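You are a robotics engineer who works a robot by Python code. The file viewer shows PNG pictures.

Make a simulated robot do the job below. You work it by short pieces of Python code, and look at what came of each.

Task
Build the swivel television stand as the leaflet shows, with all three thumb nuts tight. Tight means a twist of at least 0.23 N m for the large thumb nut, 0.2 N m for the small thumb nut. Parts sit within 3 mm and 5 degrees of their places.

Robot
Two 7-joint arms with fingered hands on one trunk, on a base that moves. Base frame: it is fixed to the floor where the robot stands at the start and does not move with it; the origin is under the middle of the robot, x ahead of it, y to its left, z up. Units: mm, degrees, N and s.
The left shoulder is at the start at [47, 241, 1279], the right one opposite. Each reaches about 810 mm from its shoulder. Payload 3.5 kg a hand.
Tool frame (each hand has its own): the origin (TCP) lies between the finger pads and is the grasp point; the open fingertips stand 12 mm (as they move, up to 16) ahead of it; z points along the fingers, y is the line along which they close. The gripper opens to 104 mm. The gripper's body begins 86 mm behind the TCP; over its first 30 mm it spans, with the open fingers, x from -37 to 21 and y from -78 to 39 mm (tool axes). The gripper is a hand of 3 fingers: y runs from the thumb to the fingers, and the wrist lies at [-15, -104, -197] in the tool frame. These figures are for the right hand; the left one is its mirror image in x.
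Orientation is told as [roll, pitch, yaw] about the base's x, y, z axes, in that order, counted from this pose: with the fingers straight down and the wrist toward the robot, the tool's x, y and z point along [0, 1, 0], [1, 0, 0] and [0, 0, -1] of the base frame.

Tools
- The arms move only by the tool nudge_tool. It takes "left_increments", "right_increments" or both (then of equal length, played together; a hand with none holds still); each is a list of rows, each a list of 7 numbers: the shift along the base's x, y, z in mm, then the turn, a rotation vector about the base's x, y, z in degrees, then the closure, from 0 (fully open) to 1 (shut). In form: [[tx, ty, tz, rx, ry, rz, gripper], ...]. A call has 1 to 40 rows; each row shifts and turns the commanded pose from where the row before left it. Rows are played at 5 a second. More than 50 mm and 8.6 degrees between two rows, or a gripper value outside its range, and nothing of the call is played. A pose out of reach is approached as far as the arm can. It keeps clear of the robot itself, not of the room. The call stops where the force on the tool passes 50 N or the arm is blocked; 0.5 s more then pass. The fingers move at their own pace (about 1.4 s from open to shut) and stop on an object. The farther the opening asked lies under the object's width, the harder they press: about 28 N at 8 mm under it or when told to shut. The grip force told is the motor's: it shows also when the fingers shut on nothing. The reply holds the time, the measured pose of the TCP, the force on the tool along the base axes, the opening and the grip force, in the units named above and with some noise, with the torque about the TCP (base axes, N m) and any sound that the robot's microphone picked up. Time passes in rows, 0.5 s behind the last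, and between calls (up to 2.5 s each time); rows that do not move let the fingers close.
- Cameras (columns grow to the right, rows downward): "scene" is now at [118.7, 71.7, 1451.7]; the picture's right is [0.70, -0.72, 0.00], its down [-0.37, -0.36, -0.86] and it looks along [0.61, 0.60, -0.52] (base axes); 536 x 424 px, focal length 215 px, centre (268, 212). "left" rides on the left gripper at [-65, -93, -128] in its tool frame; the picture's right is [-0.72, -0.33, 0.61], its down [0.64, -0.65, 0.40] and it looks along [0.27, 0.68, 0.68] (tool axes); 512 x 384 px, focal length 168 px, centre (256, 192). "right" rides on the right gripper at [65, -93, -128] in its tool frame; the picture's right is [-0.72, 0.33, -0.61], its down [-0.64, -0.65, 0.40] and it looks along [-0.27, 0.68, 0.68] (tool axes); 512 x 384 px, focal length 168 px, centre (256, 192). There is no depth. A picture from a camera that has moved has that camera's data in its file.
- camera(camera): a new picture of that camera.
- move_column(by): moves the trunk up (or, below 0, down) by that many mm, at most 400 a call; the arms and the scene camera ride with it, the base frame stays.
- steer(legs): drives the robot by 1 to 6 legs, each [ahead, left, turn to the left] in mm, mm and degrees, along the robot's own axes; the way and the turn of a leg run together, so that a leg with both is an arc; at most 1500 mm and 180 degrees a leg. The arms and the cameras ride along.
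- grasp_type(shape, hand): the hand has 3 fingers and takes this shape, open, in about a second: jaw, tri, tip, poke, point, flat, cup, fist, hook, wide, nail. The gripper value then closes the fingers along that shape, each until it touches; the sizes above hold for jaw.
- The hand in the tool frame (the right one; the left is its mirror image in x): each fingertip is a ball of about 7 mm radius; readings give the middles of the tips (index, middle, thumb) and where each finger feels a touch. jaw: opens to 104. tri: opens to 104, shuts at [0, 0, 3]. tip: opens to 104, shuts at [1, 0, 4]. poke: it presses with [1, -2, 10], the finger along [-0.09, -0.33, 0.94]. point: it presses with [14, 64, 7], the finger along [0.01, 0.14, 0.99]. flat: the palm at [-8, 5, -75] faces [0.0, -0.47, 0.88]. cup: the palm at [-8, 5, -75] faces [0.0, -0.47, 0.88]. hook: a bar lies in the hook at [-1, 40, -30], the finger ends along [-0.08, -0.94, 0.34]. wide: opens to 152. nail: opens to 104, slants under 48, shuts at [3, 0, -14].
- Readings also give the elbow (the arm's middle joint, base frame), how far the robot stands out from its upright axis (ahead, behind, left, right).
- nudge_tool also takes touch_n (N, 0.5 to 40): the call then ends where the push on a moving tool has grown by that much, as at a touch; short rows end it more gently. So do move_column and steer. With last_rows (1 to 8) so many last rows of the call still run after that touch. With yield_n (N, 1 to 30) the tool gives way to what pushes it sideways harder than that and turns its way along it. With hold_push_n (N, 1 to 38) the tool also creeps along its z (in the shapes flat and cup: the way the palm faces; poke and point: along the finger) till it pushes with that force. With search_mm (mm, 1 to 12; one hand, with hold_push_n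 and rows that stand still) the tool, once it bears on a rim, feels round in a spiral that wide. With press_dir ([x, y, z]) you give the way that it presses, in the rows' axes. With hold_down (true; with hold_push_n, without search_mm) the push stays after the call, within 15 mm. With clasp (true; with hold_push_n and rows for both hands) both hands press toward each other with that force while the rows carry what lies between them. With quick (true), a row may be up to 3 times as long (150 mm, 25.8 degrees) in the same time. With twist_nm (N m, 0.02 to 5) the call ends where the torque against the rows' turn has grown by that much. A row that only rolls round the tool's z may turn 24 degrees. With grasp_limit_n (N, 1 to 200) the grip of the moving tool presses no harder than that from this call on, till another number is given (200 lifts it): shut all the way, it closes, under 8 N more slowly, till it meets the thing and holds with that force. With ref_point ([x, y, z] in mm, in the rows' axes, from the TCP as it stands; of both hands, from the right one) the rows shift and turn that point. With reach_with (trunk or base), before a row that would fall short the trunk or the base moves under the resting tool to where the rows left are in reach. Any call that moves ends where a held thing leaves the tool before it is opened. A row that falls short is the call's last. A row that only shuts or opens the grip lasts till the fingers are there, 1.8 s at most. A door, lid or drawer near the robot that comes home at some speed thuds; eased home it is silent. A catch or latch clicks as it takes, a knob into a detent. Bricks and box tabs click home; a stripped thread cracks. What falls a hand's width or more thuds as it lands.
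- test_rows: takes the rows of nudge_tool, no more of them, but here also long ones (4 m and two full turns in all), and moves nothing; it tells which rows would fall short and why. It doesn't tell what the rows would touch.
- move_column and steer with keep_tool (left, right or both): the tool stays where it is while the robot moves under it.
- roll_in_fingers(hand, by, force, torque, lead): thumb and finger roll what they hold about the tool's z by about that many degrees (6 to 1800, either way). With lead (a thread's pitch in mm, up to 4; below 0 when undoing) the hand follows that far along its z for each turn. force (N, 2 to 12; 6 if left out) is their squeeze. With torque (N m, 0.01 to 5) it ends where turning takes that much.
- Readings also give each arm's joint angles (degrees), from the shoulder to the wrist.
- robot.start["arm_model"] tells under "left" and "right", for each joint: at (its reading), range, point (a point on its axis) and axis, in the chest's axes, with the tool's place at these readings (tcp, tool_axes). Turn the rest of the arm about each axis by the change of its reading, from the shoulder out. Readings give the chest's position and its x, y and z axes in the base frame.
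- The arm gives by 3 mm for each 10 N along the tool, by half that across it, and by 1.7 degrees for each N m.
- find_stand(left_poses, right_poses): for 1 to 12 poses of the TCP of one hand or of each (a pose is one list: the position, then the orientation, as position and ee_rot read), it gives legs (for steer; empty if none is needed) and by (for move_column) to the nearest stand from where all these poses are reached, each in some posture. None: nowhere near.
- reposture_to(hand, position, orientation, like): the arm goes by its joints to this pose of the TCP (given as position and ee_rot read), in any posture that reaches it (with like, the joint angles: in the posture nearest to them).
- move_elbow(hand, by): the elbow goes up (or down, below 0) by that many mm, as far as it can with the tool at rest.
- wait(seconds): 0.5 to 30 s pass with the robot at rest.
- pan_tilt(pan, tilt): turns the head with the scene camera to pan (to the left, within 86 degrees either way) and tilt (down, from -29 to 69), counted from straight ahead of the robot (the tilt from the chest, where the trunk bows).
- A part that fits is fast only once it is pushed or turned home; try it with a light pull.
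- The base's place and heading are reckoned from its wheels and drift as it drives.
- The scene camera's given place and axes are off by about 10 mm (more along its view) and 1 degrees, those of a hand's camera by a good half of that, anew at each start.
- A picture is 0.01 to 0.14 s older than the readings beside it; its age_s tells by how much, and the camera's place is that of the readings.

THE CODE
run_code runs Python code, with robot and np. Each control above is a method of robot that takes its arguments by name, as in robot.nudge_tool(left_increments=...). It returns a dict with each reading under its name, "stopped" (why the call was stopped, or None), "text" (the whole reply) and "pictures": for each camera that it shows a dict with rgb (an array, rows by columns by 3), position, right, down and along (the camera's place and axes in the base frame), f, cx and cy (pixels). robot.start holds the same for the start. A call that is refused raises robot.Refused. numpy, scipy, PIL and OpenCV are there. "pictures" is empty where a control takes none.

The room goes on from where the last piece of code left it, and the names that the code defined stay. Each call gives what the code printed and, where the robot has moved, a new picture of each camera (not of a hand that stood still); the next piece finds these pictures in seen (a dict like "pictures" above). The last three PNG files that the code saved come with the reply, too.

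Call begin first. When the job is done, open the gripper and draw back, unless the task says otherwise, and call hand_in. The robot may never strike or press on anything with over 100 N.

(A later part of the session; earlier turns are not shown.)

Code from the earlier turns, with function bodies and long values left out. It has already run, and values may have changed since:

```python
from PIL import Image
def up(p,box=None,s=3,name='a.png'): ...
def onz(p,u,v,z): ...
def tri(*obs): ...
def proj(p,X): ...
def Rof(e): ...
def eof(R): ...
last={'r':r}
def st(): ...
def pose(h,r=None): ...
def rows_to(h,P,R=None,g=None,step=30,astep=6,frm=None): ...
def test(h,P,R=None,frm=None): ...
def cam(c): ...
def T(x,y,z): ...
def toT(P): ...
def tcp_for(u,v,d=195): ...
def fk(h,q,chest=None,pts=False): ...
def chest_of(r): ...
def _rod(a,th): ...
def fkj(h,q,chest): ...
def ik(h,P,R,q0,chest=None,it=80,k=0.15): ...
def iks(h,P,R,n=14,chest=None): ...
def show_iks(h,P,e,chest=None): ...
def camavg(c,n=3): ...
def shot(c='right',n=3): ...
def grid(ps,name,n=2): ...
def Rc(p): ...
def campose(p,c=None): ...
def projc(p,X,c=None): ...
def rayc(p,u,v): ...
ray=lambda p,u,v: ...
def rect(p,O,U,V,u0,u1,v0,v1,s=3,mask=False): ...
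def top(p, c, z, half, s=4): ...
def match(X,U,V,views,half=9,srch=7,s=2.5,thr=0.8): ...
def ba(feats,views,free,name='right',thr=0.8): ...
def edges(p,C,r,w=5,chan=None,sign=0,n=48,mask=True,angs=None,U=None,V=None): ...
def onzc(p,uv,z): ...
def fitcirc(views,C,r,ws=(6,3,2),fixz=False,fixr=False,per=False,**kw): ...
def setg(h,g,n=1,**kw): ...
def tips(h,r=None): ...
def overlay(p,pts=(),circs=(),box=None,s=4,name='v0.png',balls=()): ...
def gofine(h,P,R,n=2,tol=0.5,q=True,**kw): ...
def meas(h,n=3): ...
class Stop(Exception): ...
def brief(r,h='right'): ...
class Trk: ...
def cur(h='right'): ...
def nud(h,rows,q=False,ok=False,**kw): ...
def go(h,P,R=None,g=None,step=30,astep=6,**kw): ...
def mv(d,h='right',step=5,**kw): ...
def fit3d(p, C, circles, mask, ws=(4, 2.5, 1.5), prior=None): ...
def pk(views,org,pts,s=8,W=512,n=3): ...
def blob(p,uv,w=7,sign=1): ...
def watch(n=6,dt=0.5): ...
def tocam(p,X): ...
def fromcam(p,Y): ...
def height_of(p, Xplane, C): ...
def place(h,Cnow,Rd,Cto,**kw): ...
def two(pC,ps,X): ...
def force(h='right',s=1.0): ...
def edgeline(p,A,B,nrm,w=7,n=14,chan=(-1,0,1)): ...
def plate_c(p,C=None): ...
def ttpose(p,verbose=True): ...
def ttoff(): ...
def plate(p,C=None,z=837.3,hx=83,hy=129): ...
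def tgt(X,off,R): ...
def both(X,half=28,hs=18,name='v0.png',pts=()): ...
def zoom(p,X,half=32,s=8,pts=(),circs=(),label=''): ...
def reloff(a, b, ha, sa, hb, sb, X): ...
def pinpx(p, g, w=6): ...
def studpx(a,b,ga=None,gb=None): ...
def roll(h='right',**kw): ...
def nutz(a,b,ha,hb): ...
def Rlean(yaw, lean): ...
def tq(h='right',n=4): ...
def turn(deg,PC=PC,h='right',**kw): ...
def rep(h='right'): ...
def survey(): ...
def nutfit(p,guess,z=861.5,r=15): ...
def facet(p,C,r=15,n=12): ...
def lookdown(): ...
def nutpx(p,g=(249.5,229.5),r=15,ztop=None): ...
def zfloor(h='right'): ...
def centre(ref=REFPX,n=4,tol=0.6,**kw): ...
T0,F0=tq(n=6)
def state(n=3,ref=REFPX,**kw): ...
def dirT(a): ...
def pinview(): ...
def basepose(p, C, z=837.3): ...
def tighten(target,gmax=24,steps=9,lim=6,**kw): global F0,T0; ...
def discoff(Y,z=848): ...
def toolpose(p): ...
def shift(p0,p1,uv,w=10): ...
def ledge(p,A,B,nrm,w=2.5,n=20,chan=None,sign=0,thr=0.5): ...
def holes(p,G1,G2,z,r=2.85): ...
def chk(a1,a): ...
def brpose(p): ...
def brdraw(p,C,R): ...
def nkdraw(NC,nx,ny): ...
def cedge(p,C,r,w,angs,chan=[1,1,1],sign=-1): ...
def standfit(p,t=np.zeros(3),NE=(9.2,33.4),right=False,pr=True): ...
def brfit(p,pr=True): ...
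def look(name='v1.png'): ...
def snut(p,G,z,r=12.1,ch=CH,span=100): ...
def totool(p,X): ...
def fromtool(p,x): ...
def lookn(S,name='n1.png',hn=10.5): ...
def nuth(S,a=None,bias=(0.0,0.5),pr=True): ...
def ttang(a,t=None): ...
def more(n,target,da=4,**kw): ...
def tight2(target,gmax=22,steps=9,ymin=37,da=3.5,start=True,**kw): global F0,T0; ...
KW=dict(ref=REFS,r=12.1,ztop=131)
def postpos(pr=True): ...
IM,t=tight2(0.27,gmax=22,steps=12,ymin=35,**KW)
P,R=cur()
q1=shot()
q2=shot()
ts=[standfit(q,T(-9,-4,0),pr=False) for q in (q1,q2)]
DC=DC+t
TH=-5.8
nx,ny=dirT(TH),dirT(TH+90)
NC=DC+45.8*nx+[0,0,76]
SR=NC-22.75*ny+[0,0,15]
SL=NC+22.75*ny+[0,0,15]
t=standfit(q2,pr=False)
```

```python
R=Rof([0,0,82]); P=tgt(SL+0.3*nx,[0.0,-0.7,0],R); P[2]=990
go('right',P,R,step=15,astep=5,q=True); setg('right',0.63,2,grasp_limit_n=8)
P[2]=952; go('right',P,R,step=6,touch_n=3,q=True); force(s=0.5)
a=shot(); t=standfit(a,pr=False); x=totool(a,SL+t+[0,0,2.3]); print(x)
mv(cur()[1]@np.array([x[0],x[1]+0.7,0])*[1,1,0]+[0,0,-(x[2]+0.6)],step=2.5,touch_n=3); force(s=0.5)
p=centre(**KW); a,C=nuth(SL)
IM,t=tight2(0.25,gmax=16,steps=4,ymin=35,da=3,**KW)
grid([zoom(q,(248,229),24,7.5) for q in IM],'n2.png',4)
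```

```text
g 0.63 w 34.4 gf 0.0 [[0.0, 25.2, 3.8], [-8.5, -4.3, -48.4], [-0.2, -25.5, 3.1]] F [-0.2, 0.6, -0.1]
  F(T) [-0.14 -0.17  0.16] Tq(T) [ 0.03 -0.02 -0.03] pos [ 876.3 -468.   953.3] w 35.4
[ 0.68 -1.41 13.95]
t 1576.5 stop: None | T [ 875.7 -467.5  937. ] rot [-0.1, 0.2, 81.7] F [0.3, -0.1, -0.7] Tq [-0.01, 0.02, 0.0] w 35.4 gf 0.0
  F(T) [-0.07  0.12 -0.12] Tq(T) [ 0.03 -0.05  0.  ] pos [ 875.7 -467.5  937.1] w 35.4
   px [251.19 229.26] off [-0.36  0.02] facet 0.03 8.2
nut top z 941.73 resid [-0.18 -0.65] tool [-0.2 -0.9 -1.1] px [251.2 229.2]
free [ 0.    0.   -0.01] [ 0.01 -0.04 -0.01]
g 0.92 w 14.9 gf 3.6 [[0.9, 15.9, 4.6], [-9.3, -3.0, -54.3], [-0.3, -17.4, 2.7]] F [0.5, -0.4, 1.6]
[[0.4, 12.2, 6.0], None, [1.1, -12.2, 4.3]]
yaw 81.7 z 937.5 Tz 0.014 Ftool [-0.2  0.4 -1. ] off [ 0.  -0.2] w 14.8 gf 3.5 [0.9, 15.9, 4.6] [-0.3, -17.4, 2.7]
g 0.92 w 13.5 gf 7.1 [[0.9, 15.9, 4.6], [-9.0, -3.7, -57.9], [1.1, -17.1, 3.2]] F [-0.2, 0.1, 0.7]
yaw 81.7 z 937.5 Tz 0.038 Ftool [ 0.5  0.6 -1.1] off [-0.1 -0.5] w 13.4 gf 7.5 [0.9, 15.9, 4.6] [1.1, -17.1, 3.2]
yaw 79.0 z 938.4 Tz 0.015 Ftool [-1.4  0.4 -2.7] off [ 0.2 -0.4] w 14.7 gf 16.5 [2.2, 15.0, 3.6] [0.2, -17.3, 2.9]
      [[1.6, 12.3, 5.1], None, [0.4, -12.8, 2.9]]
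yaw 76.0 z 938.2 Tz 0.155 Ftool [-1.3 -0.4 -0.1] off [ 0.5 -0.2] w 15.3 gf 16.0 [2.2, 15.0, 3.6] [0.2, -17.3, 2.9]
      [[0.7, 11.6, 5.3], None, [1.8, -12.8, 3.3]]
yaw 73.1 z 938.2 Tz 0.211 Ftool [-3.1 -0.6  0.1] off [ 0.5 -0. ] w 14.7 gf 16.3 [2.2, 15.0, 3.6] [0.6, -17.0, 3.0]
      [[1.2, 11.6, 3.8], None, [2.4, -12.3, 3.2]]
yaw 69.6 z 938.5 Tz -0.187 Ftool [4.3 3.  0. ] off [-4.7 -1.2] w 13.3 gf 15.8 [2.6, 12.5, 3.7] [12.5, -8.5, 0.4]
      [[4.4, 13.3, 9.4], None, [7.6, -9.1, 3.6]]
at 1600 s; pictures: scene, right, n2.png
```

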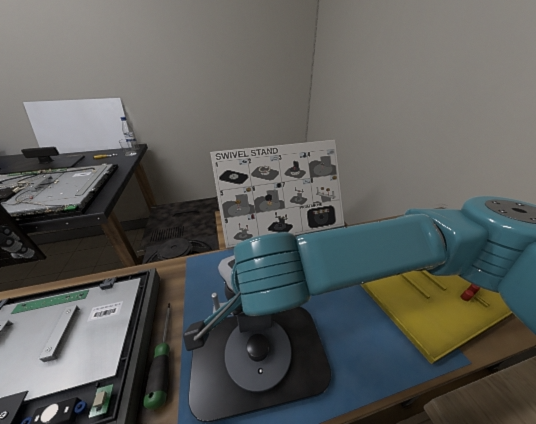

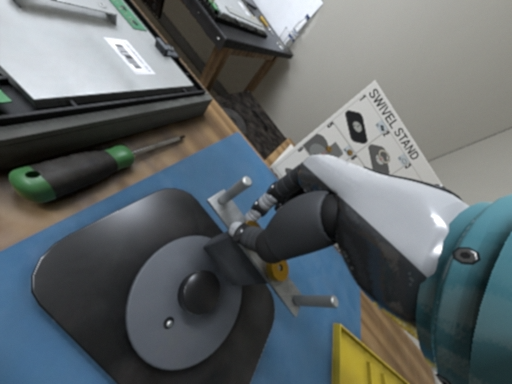

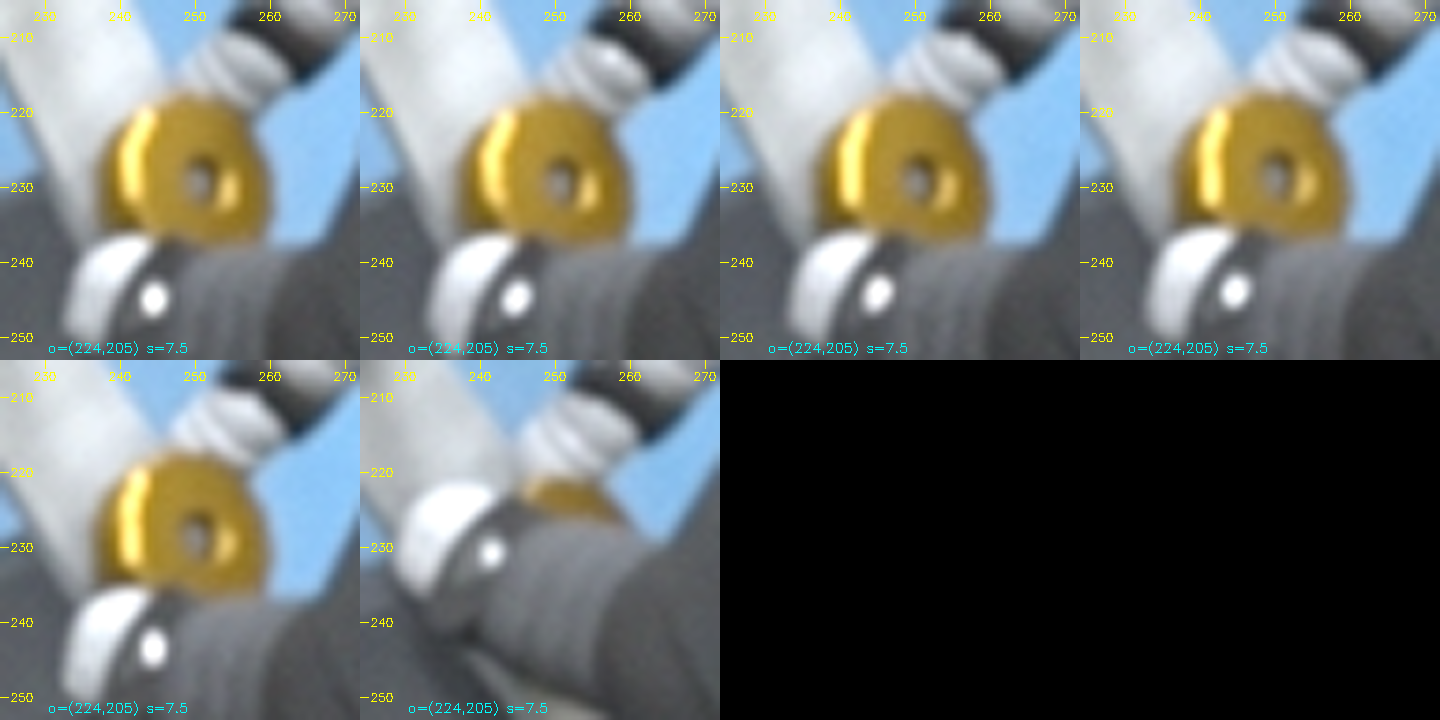

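```python
setg('right',0.6,4,grasp_limit_n=8); force(s=0.5); print(last['r'].get('right_touch'))
a,C=nuth(SL); ttang(a)
p=centre(**KW); a,C=nuth(SL)
Image.fromarray(top(a,toT(C)[:2],C[2],20,14)).save('n1.png')
```

```text
g 0.6 w 43.0 gf 0.0 [[0.7, 28.3, 3.5], [-7.9, -3.7, -47.1], [0.0, -29.4, 2.8]] F [-0.3, -0.8, -0.6]
  F(T) [0.1  0.22 0.37] Tq(T) [0.   0.01 0.01] pos [ 876.  -464.7  938.8] w 43.0
None
nut top z 941.70 resid [-0.43 -0.76] tool [-4.  -2.9 -1. ] px [253.2 233.1]
circle [ 792.28 -484.17  847.28] r 5.12 n 48 views 1 mad 0.16
turntable by hole -5.12 (r 36.0) by bracket edge -7.72 stand [ 0.8 -0.5 -0.7]
   px [253.33 233.06] off [-3.95 -2.07] facet 0.04 2.5
   px [250.74 227.3 ] off [0.91 1.64] facet 0.02 6.9
   px [250.34 227.91] off [1.   0.68] facet 0.03 5.2
   px [251.6  229.96] off [-1.03 -0.35] facet 0.04 5.7
nut top z 941.57 resid [-0.37 -0.76] tool [ 0.7 -1.1 -1.5] px [250.7 228.8]
at 1605 s; pictures: scene, right, n1.png
```

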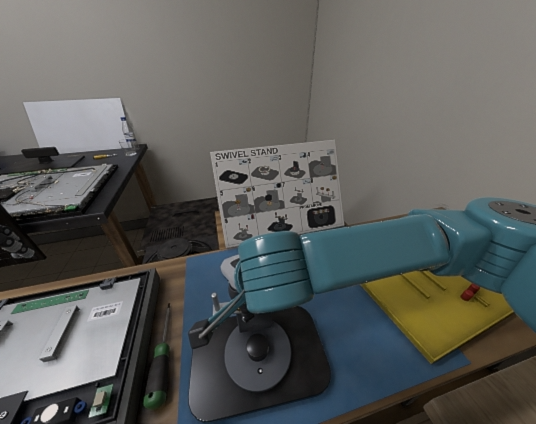

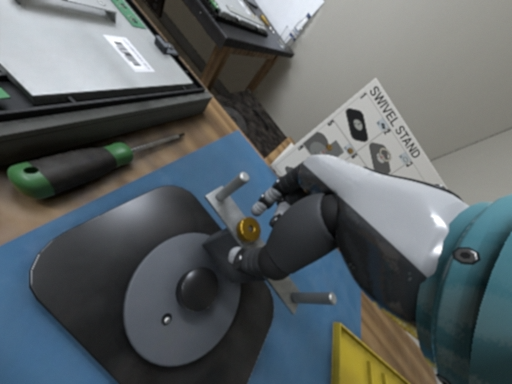

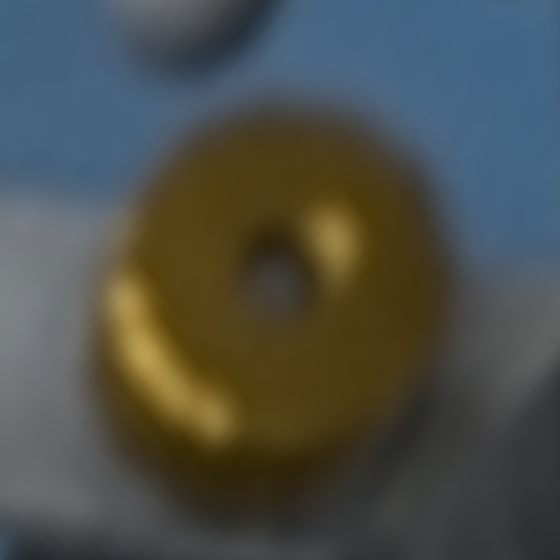

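```python
def tight3(target,gmax=22,steps=12,ymin=35,start=True,bias=1.0,**kw):
    global T0,F0
    IM=[]
    if start:
        T0,F0=tq(n=8); print('free',T0.round(3),F0)
        r=setg('right',0.92,4,grasp_limit_n=8); print(r.get('right_touch'))
        t,Ft,d,p=state(**kw); IM=[p]
        r=setg('right',0.92,4,grasp_limit_n=gmax)
    t,Ft,d,p=state(**kw); IM.append(p)
    for i in range(steps):
        da=3.0 if t<0.12 else (2.0 if t<0.19 else 1.3)
        if abs(Ft[0]-bias)>3: da=0.4
        if np.abs(d).max()>3 or np.linalg.norm(Ft)>6.5 or t>target or last['r']['right_ee_rot'][2]-da<ymin: break
        R=cur()[1]; c=R@np.array([np.clip(0.1*(Ft[0]-bias),-0.45,0.45),np.clip(0.1*Ft[1],-0.4,0.4),0])
        nud('right',[[c[0]/2,c[1]/2,0,0,0,-da/2,0.92]]*2,q=True)
        t,Ft,d,p=state(5,**kw); IM.append(p); print('     ',last['r'].get('right_touch'))
    return IM,t
P,R=cur(); go('right',P,Rof([0,0,57]),astep=3,touch_n=4,q=True)
setg('right',0.65,2)
p=centre(n=6,**KW); nuth(SL)
IM,t=tight3(0.25,steps=6,**KW)
grid([zoom(q,(248,229),24,7.5) for q in IM],'n2.png',4)
```

```text
g 0.65 w 36.1 gf 0.1 [[0.4, 24.6, 3.5], [-8.8, -3.3, -47.5], [-0.7, -25.7, 3.4]] F [-0.4, 0.1, 0.5]
   px [250.68 229.29] off [ 0.08 -0.43] facet 0.05 9.3
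nut top z 941.78 resid [-0.5 -0.6] tool [ 0.8 -2.1 -2.1] px [250.6 229.3]
free [-0.    0.   -0.01] [ 0.02 -0.03 -0.02]
g 0.92 w 20.5 gf 3.3 [[0.5, 16.0, 4.0], [-9.3, -3.6, -53.4], [-0.3, -18.5, 2.7]] F [-0.5, -1.1, 0.5]
[[1.8, 11.8, 4.4], None, [-0.7, -11.4, 2.7]]
yaw 56.9 z 937.7 Tz -0.025 Ftool [ 0.  -0.6 -0.1] off [ 0. -0.] w 20.6 gf 3.4 [0.5, 16.0, 4.0] [-0.3, -18.5, 2.7]
g 0.92 w 19.3 gf 22.2 [[0.1, 16.3, 4.0], [-9.2, -1.9, -57.6], [0.2, -16.6, 2.4]] F [0.1, -0.3, -0.1]
yaw 56.8 z 937.5 Tz -0.069 Ftool [-0.  -1.1  0. ] off [0.  0.4] w 18.5 gf 22.3 [0.2, 15.6, 4.1] [0.2, -16.6, 2.4]
yaw 53.9 z 937.9 Tz -0.094 Ftool [-1.7 -0.8 -0.1] off [1.3 0.8] w 19.7 gf 21.8 [5.0, 15.8, 4.3] [0.0, -15.9, 2.8]
      [[4.5, 12.1, 3.9], None, [-0.1, -10.6, 3.3]]
yaw 51.0 z 937.1 Tz 0.048 Ftool [-3.5 -1.6 -0.1] off [2.  0.5] w 19.5 gf 22.7 [5.2, 16.5, 3.6] [3.5, -15.9, 3.6]
      [[5.9, 11.8, 4.2], None, [4.3, -11.0, 2.4]]
yaw 50.6 z 937.1 Tz 0.092 Ftool [-3.1 -1.6  0. ] off [2.1 0.6] w 19.5 gf 22.3 [5.2, 16.5, 3.6] [3.5, -15.9, 3.6]
      [[5.3, 12.5, 4.2], None, [4.2, -10.6, 2.6]]
yaw 50.8 z 936.7 Tz 0.056 Ftool [ 3.7  0.5 -0.2] off [-3.8 -0.3] w 17.7 gf 21.9 [1.0, 12.9, 3.4] [6.1, -14.3, 2.5]
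      [[0.0, 12.8, 2.8], None, [5.7, -9.6, 1.9]]
at 1630 s; pictures: scene, right, n2.png
```

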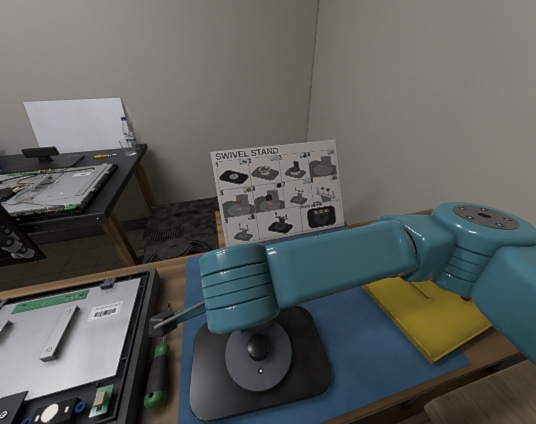

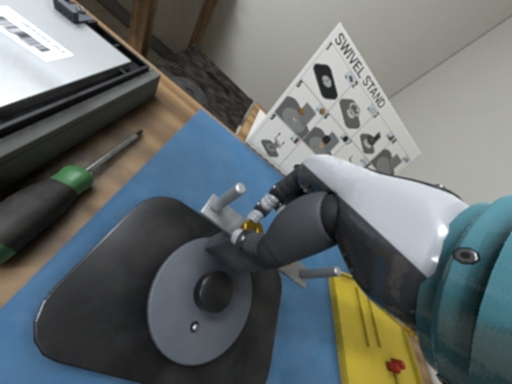

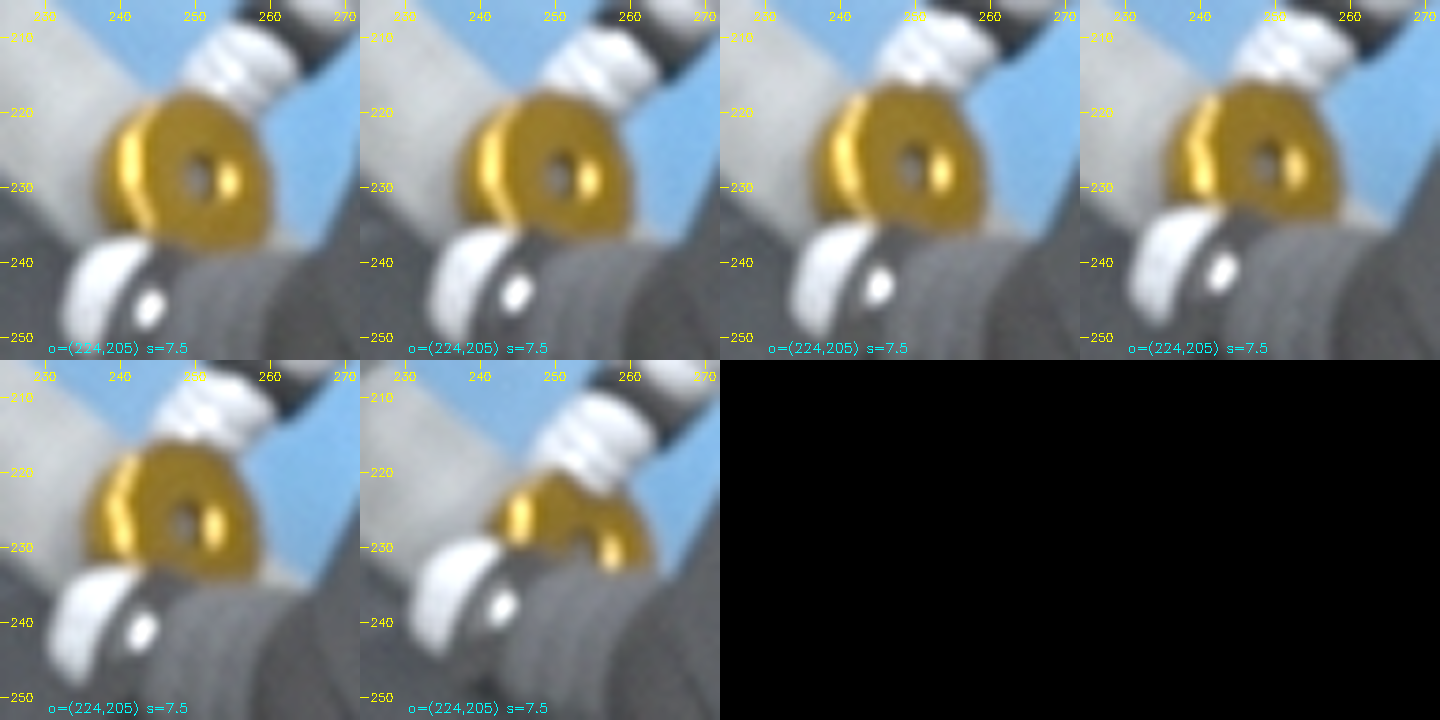

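```python
setg('right',0.62,4,grasp_limit_n=8); force(s=0.5); print(last['r'].get('right_touch'))
a,C=nuth(SL); ttang(a)
p=centre(n=6,**KW); a,C=nuth(SL)
ph=[nutpx(shot(n=3),r=12.1,ztop=131)[1:] for i in range(4)]; print(np.round(ph,2))
Image.fromarray(top(a,toT(C)[:2],C[2],20,14)).save('n1.png')
```

```text
g 0.62 w 42.8 gf 0.1 [[-0.7, 26.9, 2.5], [-9.3, -3.7, -47.1], [0.1, -27.7, 2.4]] F [-0.5, 0.3, 0.4]
  F(T) [-0.23 -0.16  0.29] Tq(T) [-0.   -0.01 -0.02] pos [ 876.2 -464.3  938.3] w 42.8
None
nut top z 942.21 resid [-0.62 -0.58] tool [-3.8 -1.  -2.6] px [254.6 231. ]
circle [ 789.56 -483.86  848.09] r 5.19 n 48 views 1 mad 0.16
turntable by hole -4.88 (r 36.1) by bracket edge -8.56 stand [-1.8 -0.1  0.1]
   px [254.82 231.03] off [-4.37  1.21] facet 0.01 -10.9
   px [247.89 226.44] off [3.83 0.17] facet 0.04 -0.5
   px [250.58 228.55] off [0.51 0.23] facet 0.04 -5.2
nut top z 941.79 resid [-0.64 -0.61] tool [ 1.4 -1.6 -2.1] px [250.4 228.7]
[[  0.03  -3.55]
 [  0.02 -13.17]
 [  0.01  -5.76]
 [  0.02  -2.94]]
at 1634 s; pictures: scene, right, n1.png
```

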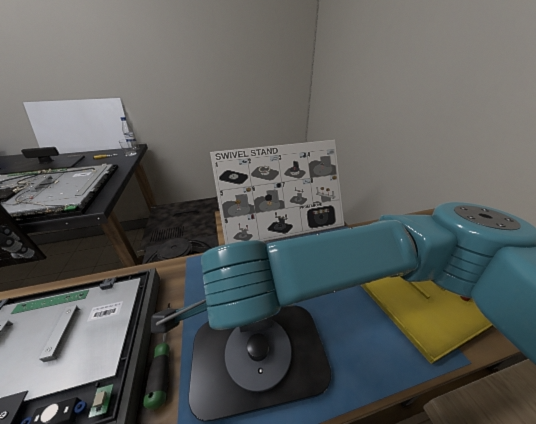

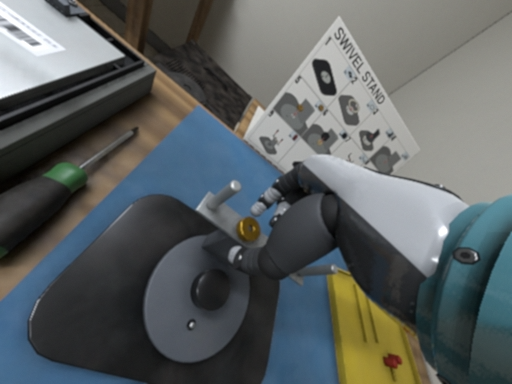

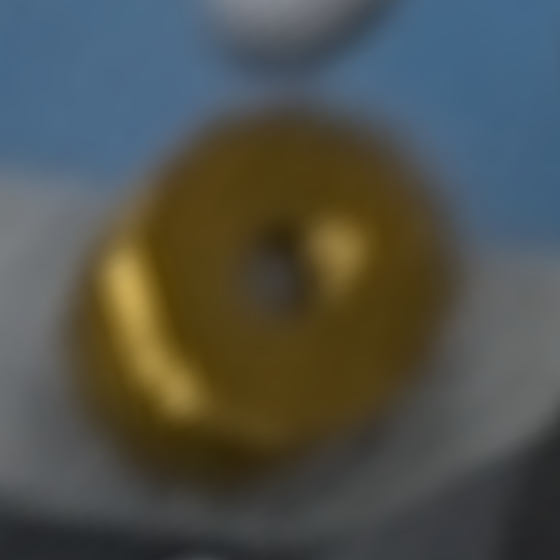

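```python
P,R=cur(); go('right',P+[0,0,1.0],Rof([0,0,72]),astep=3,touch_n=4,q=True)
setg('right',0.65,2)
p=centre(n=6,**KW); nuth(SL)
IM,t=tight3(0.25,gmax=15,steps=7,bias=0.8,**KW)
grid([zoom(q,(248,229),24,7.5) for q in IM],'n2.png',4)
```

```text
g 0.65 w 33.7 gf 0.1 [[1.3, 24.4, 3.3], [-9.2, -2.7, -47.9], [-0.3, -24.2, 3.1]] F [-0.6, 0.0, -0.6]
   px [249.46 229.05] off [ 1.28 -1.2 ] facet 0.04 -5.1
   px [250.37 228.41] off [0.75 0.2 ] facet 0.03 -7.4
   px [251.6  228.82] off [-0.53  0.81] facet 0.04 -3.3
   px [251.12 229.36] off [-0.33 -0.14] facet 0.04 -3.6
nut top z 941.63 resid [-0.36 -0.79] tool [-0.3 -1.  -0.9] px [251.1 229.4]
free [ 0.    0.   -0.01] [-0.15 -0.08  0.07]
g 0.92 w 18.9 gf 7.6 [[1.5, 16.0, 4.0], [-9.3, -4.4, -55.2], [-0.2, -17.2, 2.8]] F [0.8, -0.8, -0.1]
[[0.3, 11.4, 4.4], None, [0.5, -12.0, 2.8]]
yaw 71.7 z 937.9 Tz 0.022 Ftool [-0.  -0.5  0.1] off [-0.4  0.1] w 18.9 gf 7.5 [0.4, 15.5, 4.2] [-0.2, -17.2, 2.8]
g 0.92 w 17.7 gf 14.8 [[0.8, 16.3, 4.0], [-9.6, -3.1, -58.7], [-0.2, -17.2, 2.8]] F [-0.2, -0.8, 0.3]
yaw 71.6 z 937.9 Tz -0.001 Ftool [ 0.3 -0.2  0.1] off [-0.3 -0.1] w 17.6 gf 15.0 [0.8, 16.3, 4.0] [-0.2, -17.2, 2.8]
yaw 69.0 z 937.8 Tz 0.071 Ftool [-0.4 -0.1 -0.1] off [-0.3  0.4] w 17.7 gf 15.5 [0.8, 16.3, 4.0] [1.0, -15.9, 2.6]
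      [[-0.1, 11.0, 4.7], None, [1.1, -11.6, 2.5]]
yaw 66.0 z 937.8 Tz 0.149 Ftool [-0.9 -0.4 -0.1] off [-0.3  0.5] w 17.4 gf 14.9 [0.8, 16.3, 4.0] [0.4, -17.2, 3.3]
      [[-0.1, 11.3, 4.1], None, [0.3, -11.7, 3.1]]
yaw 64.4 z 937.8 Tz 0.205 Ftool [-0.6 -0.2 -0. ] off [-0.2  0.6] w 17.4 gf 14.6 [0.8, 16.3, 4.0] [0.3, -16.6, 3.4]
      [[0.1, 11.9, 4.3], None, [0.8, -11.7, 2.8]]
yaw 63.1 z 938.2 Tz 0.238 Ftool [-0.1 -2.   0.1] off [ 0.1 -0. ] w 17.6 gf 14.9 [0.8, 16.3, 4.0] [0.7, -17.0, 3.1]
      [[0.0, 11.6, 4.2], None, [2.6, -12.2, 2.5]]
yaw 61.9 z 938.5 Tz 0.219 Ftool [-0.1 -0.5 -0.1] off [ 0.2 -0.3] w 17.6 gf 15.3 [0.8, 16.3, 4.0] [0.7, -17.0, 3.1]
      [[-0.1, 12.2, 3.9], None, [1.8, -11.5, 4.0]]
yaw 60.6 z 938.2 Tz 0.249 Ftool [-0.1  0.  -0.1] off [0.2 0.1] w 17.6 gf 14.5 [0.8, 16.3, 4.0] [0.7, -17.0, 3.1]
      [[0.3, 11.7, 3.9], None, [1.2, -11.4, 2.7]]
yaw 58.9 z 937.8 Tz 0.112 Ftool [ 5.   0.8 -0. ] off [-3.2 -0.1] w 17.7 gf 15.4 [0.1, 15.9, 4.0] [4.3, -13.9, 1.6]
      [[-1.3, 11.9, 4.2], None, [3.5, -9.9, 2.6]]
at 1671 s; pictures: scene, right, n2.png
```

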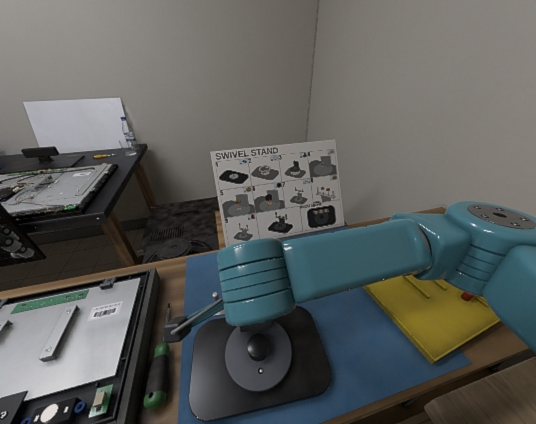

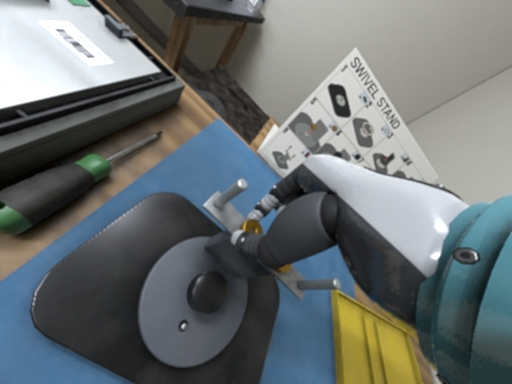

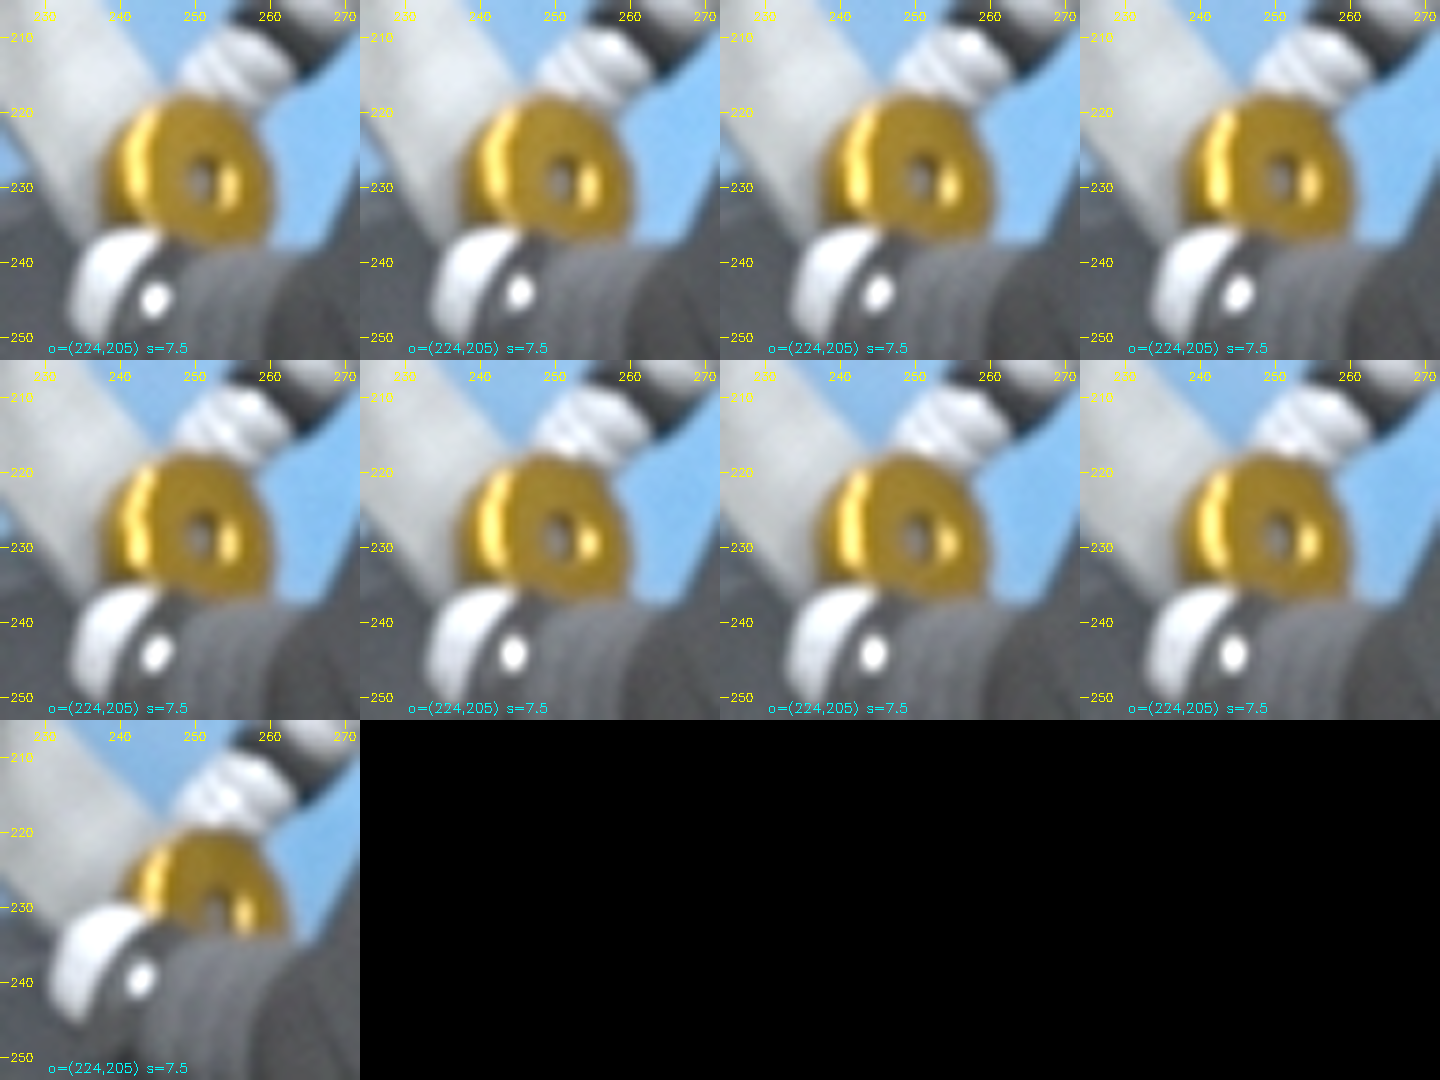

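```python
setg('right',0.63,4,grasp_limit_n=8); force(s=0.5)
P,R=cur(); go('right',P+[0,0,0.5],Rof([0,0,68]),astep=3,touch_n=4,q=True)
p=centre(n=6,**KW); a,C=nuth(SL); ttang(a)
ph=[nutpx(shot(n=3),r=12.1,ztop=131)[1:] for i in range(4)]; print(np.round(ph,2))
Image.fromarray(top(a,toT(C)[:2],C[2],20,14)).save('n1.png')
```

```text
g 0.63 w 38.4 gf 0.0 [[0.3, 27.2, 4.2], [-6.9, -3.3, -46.7], [0.1, -26.2, 3.5]] F [-0.3, -0.5, 0.0]
  F(T) [ 0.09  0.17 -0.21] Tq(T) [ 0.02  0.02 -0.01] pos [ 874.4 -466.7  938.6] w 38.4
   px [249.56 229.  ] off [ 1.2  -1.06] facet 0.03 -2.9
   px [250.57 229.46] off [ 0.1  -0.69] facet 0.02 -8.4
   px [250.79 229.28] off [-0.01 -0.33] facet 0.01 3.6
nut top z 941.83 resid [-0.48 -0.88] tool [-0.5 -0.2  0.3] px [250.8 229.3]
circle [ 793.37 -482.99  847.38] r 5.23 n 48 views 1 mad 0.16
turntable by hole -5.38 (r 36.1) by bracket edge -7.44 stand [ 2.   0.5 -0.6]
[[  0.02  -9.62]
 [  0.02 -11.39]
 [  0.02 -11.51]
 [  0.02  -6.66]]
at 1675 s; pictures: scene, right, n1.png
```

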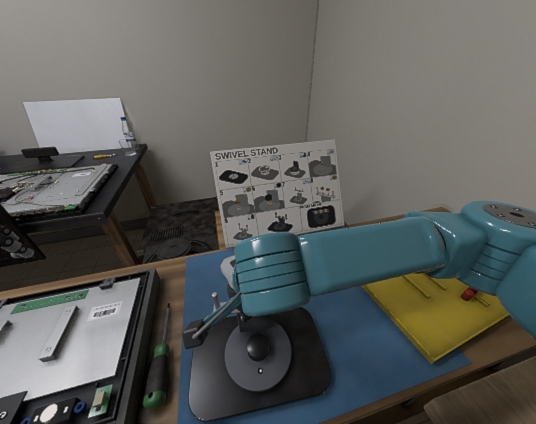

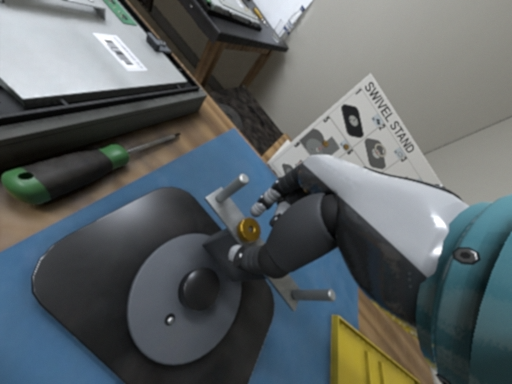

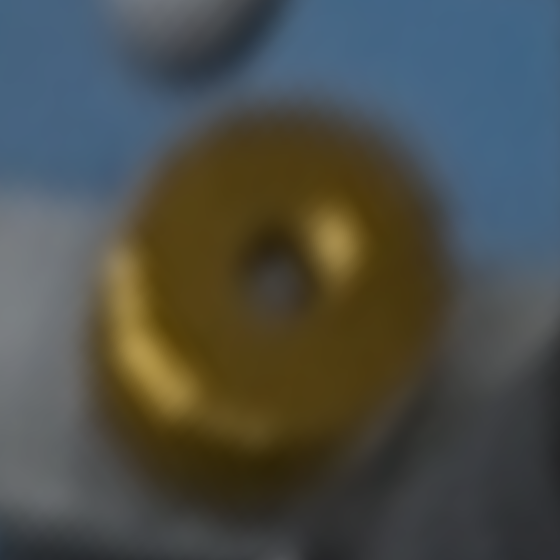

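```python
IM,t=tight3(0.255,gmax=17.5,steps=11,bias=0.8,**KW)
grid([zoom(q,(248,229),24,7.5) for q in IM],'n2.png',4)
```

```text
free [-0.  0. -0.] [-0.06 -0.18  0.01]
g 0.92 w 20.1 gf 7.6 [[-0.2, 17.0, 3.5], [-7.7, -2.7, -56.6], [-0.1, -16.8, 2.1]] F [1.4, 3.7, -0.2]
[[0.2, 12.3, 3.8], None, [1.5, -10.8, 2.1]]
yaw 67.6 z 940.3 Tz 0.033 Ftool [-0.3  3.1 -0.1] off [ 0.8 -0.7] w 20.1 gf 8.2 [-0.2, 17.0, 3.5] [-0.1, -16.8, 2.1]
g 0.92 w 18.9 gf 17.5 [[-0.6, 15.8, 4.0], [-8.3, -2.7, -57.2], [0.2, -15.5, 1.8]] F [2.1, 3.0, 0.3]
yaw 67.7 z 940.2 Tz 0.086 Ftool [-0.1  3.3 -0.1] off [ 0.6 -0.9] w 18.9 gf 17.9 [-0.6, 15.8, 4.0] [0.2, -15.5, 1.8]
yaw 64.8 z 940.1 Tz 0.112 Ftool [-0.7  2.8  0.2] off [ 0.3 -0.8] w 18.7 gf 17.2 [-0.6, 15.8, 4.0] [0.4, -16.1, 2.1]
      [[0.4, 11.8, 4.0], None, [1.3, -11.2, 1.4]]
yaw 62.2 z 939.5 Tz 0.191 Ftool [ 0.3  1.  -0. ] off [ 0.3 -1.2] w 18.5 gf 17.7 [-0.6, 15.8, 4.0] [-1.2, -17.5, 2.3]
      [[-0.9, 11.9, 4.1], None, [0.6, -12.2, 2.6]]
yaw 60.8 z 940.2 Tz 0.178 Ftool [-1.5  2.3 -0.6] off [ 0.6 -0.9] w 18.1 gf 17.1 [0.2, 16.2, 3.6] [0.7, -16.3, 1.9]
      [[0.3, 12.9, 3.9], None, [0.9, -11.4, 2.6]]
yaw 58.7 z 940.0 Tz 0.209 Ftool [ 0.4  1.2 -2.1] off [ 0.8 -1. ] w 18.1 gf 17.3 [0.2, 16.2, 3.6] [1.1, -16.8, 2.8]
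      [[0.3, 12.0, 3.9], None, [1.8, -12.4, 3.0]]
yaw 57.4 z 940.3 Tz 0.216 Ftool [-0.1  0.7 -0.1] off [ 0.9 -1.4] w 17.4 gf 17.5 [0.2, 16.2, 3.6] [1.1, -16.8, 2.8]
      [[-0.9, 11.6, 4.6], None, [2.2, -12.0, 2.8]]
yaw 56.3 z 940.4 Tz 0.219 Ftool [ 1.8  1.  -2. ] off [ 1.  -1.3] w 17.2 gf 17.7 [0.2, 16.2, 3.6] [1.1, -16.8, 2.8]
      [[-0.6, 12.3, 4.0], None, [1.9, -11.5, 2.1]]
yaw 55.0 z 940.3 Tz 0.208 Ftool [ 0.3  0.4 -2.5] off [ 0.5 -1.2] w 17.2 gf 17.4 [0.2, 16.2, 3.6] [0.0, -17.4, 2.5]
      [[-0.8, 12.1, 3.7], None, [0.4, -11.5, 2.5]]
yaw 53.4 z 940.3 Tz 0.234 Ftool [0.1 0.3 0. ] off [ 0.5 -1.5] w 17.2 gf 17.8 [0.2, 16.2, 3.6] [0.0, -17.4, 2.5]
      [[-1.6, 12.8, 3.1], None, [1.4, -11.0, 2.1]]
yaw 52.4 z 940.0 Tz 0.230 Ftool [ 0.3  0.5 -2.1] off [ 0.3 -1.3] w 17.3 gf 17.6 [0.2, 16.2, 3.6] [-0.1, -17.6, 1.9]
      [[-1.3, 11.6, 4.3], None, [1.4, -12.0, 2.1]]
yaw 51.2 z 940.0 Tz 0.236 Ftool [ 0.1  2.6 -2.3] off [ 0.  -0.9] w 17.5 gf 18.1 [0.2, 16.2, 3.6] [-0.1, -17.6, 1.9]
      [[-1.4, 13.2, 3.9], None, [0.1, -11.7, 3.0]]
yaw 49.9 z 940.2 Tz 0.226 Ftool [-0.3  0.7 -0.8] off [ 0.3 -1.2] w 17.7 gf 17.7 [0.2, 16.2, 3.6] [0.3, -16.8, 2.7]
      [[-1.5, 12.6, 4.1], None, [1.2, -12.2, 1.4]]
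at 1720 s; pictures: scene, right, n2.png
```

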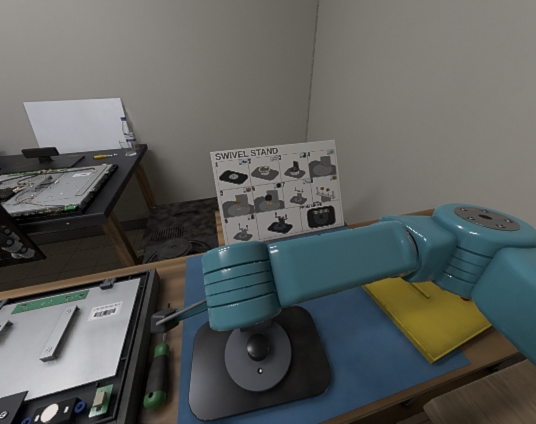

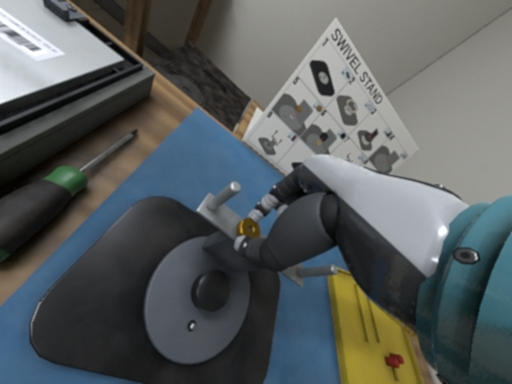

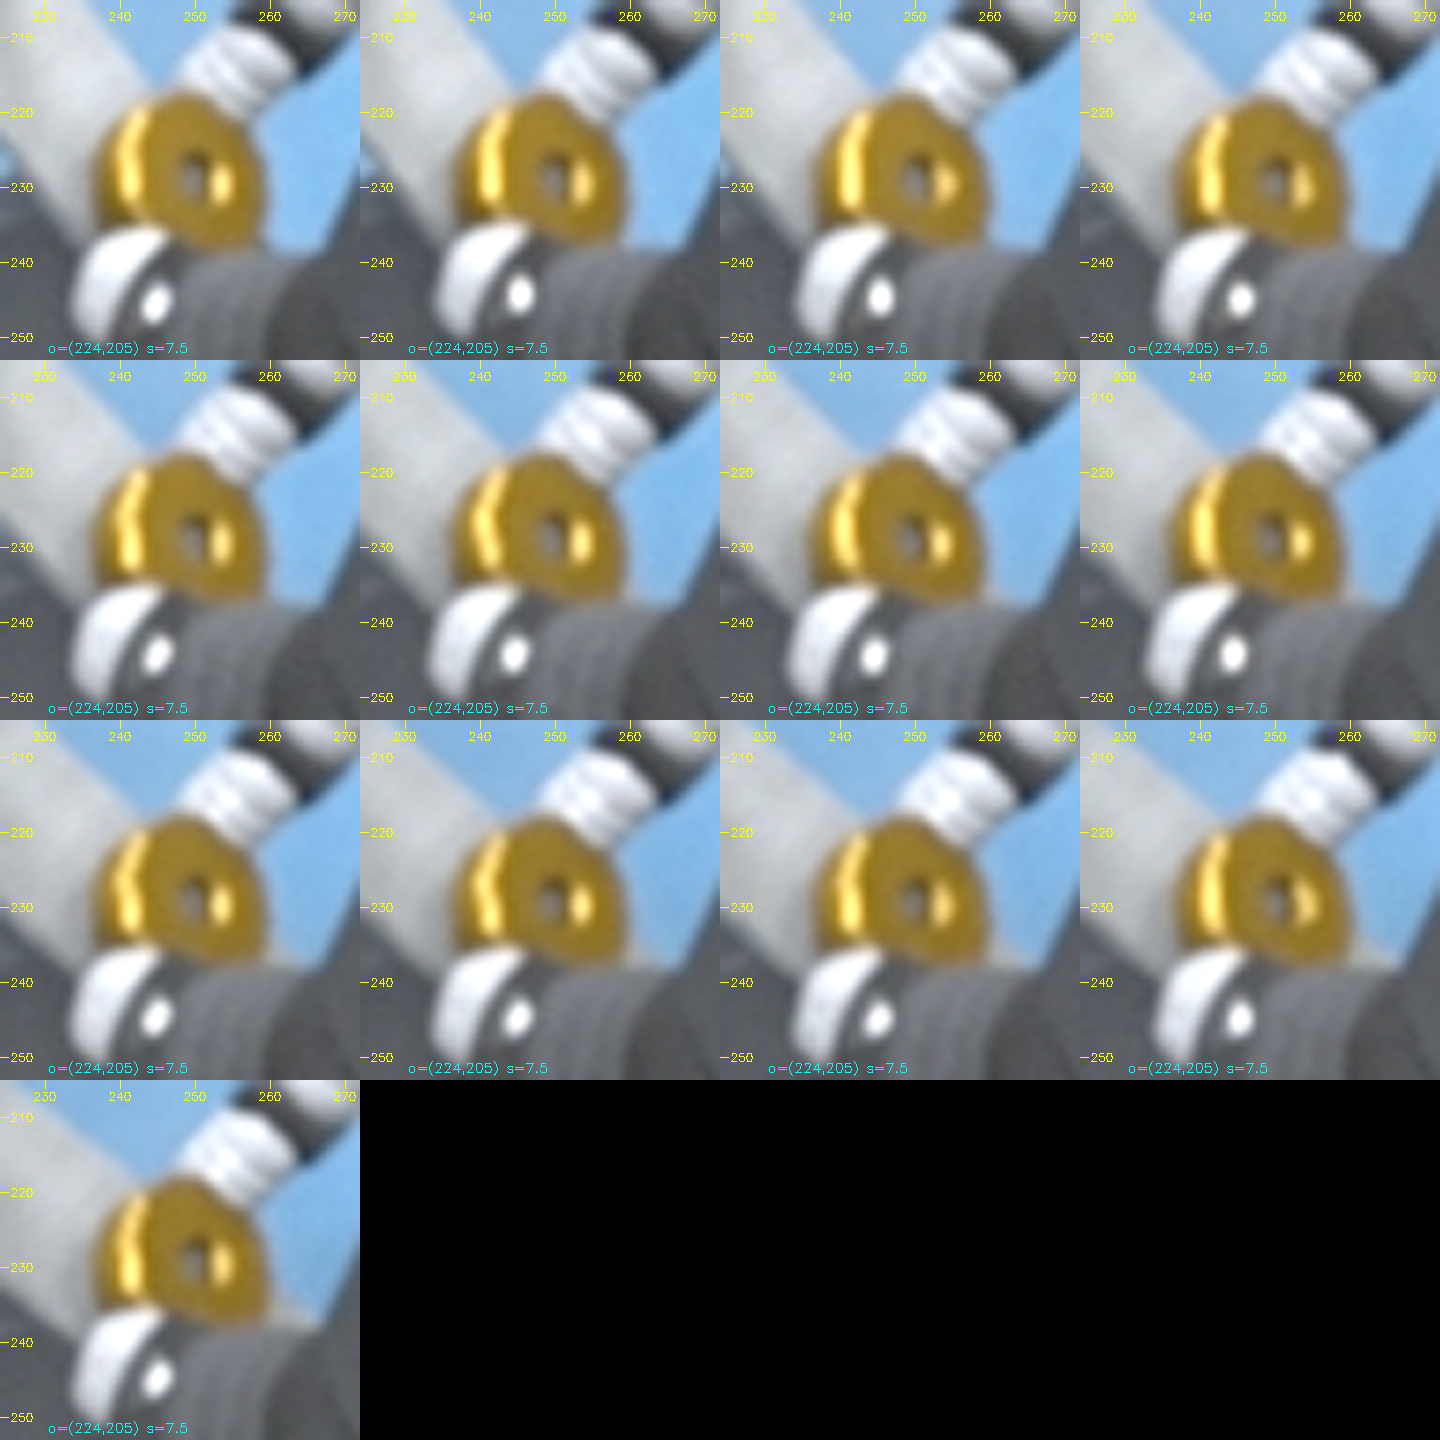

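```python
IM,t=tight3(0.275,gmax=17.5,steps=12,bias=0.8,ymin=33,start=False,**KW)
state(10,**KW)
grid([zoom(q,(248,229),24,7.5) for q in IM[::2]],'n2.png',4)
```

```text
yaw 49.9 z 940.2 Tz 0.213 Ftool [-0.9  0.4 -1.1] off [ 0.2 -1.2] w 17.7 gf 17.5 [0.2, 16.2, 3.6] [0.3, -16.8, 2.7]
yaw 48.5 z 940.2 Tz 0.218 Ftool [-0.   0.5 -0.5] off [ 0.4 -1.2] w 17.7 gf 17.4 [0.2, 16.2, 3.6] [0.2, -17.5, 2.4]
      [[-0.9, 12.4, 4.5], None, [0.5, -12.4, 3.0]]
yaw 47.2 z 940.2 Tz 0.234 Ftool [-0.2  0.2 -0.5] off [ 0.5 -1.6] w 17.7 gf 18.1 [0.2, 16.2, 3.6] [0.2, -17.5, 2.4]
      [[-0.3, 12.0, 4.4], None, [1.3, -12.0, 2.7]]
yaw 46.0 z 940.3 Tz 0.242 Ftool [-0.3  0.4 -0.3] off [ 0.4 -1.4] w 17.6 gf 17.5 [0.2, 16.2, 3.6] [0.2, -17.5, 2.4]
      [[-1.3, 11.6, 3.8], None, [0.7, -11.4, 2.6]]
yaw 44.5 z 940.2 Tz 0.224 Ftool [-0.1 -0.1 -0.1] off [ 0.3 -1.3] w 17.9 gf 17.8 [0.2, 16.2, 3.6] [0.6, -17.2, 2.9]
      [[-0.3, 12.0, 3.8], None, [0.5, -11.7, 1.6]]
yaw 43.4 z 938.9 Tz 0.256 Ftool [ 1.7 -1.5 -0.2] off [ 0.7 -1.7] w 18.4 gf 17.6 [0.2, 16.2, 3.6] [-0.2, -16.6, 2.1]
      [[-1.0, 12.1, 4.3], None, [1.8, -12.1, 1.7]]
yaw 42.0 z 938.8 Tz 0.260 Ftool [ 0.1 -0.2 -0.5] off [ 0.5 -1.4] w 18.5 gf 17.7 [0.2, 16.2, 3.6] [-0.2, -16.6, 2.1]
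      [[-0.9, 11.3, 3.8], None, [2.6, -11.9, 2.5]]
yaw 40.9 z 938.9 Tz 0.211 Ftool [ 0.5  0.5 -0.7] off [ 0.4 -1.5] w 18.0 gf 17.8 [0.2, 16.2, 3.6] [-0.2, -16.6, 2.1]
      [[-1.0, 12.5, 4.4], None, [0.7, -12.0, 2.7]]
yaw 39.1 z 939.9 Tz 0.229 Ftool [ 0.9  0.7 -0.7] off [ 1.1 -1.8] w 17.9 gf 18.0 [0.2, 16.2, 3.6] [-0.6, -17.1, 2.0]
      [[0.1, 11.4, 3.5], None, [1.7, -13.2, 2.4]]
yaw 37.7 z 938.4 Tz 0.037 Ftool [ 3.9  0.2 -0.9] off [-2.8 -1.2] w 16.4 gf 17.2 [3.1, 15.2, 4.5] [4.3, -13.9, 1.5]
      [[1.3, 11.4, 3.6], None, [2.9, -10.1, 1.5]]
yaw 37.2 z 939.3 Tz -0.071 Ftool [7.8 0.2 0.2] off [-4.  -0.6] w 17.3 gf 17.4 [4.3, 13.7, 4.0] [3.1, -14.1, 2.1]
      [[2.8, 11.5, 3.6], None, [0.6, -9.9, 2.7]]
yaw 37.2 z 939.3 Tz -0.083 Ftool [8.1 0.6 0.1] off [-4.  -0.7] w 17.3 gf 17.1 [4.3, 13.7, 4.0] [3.1, -14.1, 2.1]
at 1759 s; pictures: scene, right, n2.png
```

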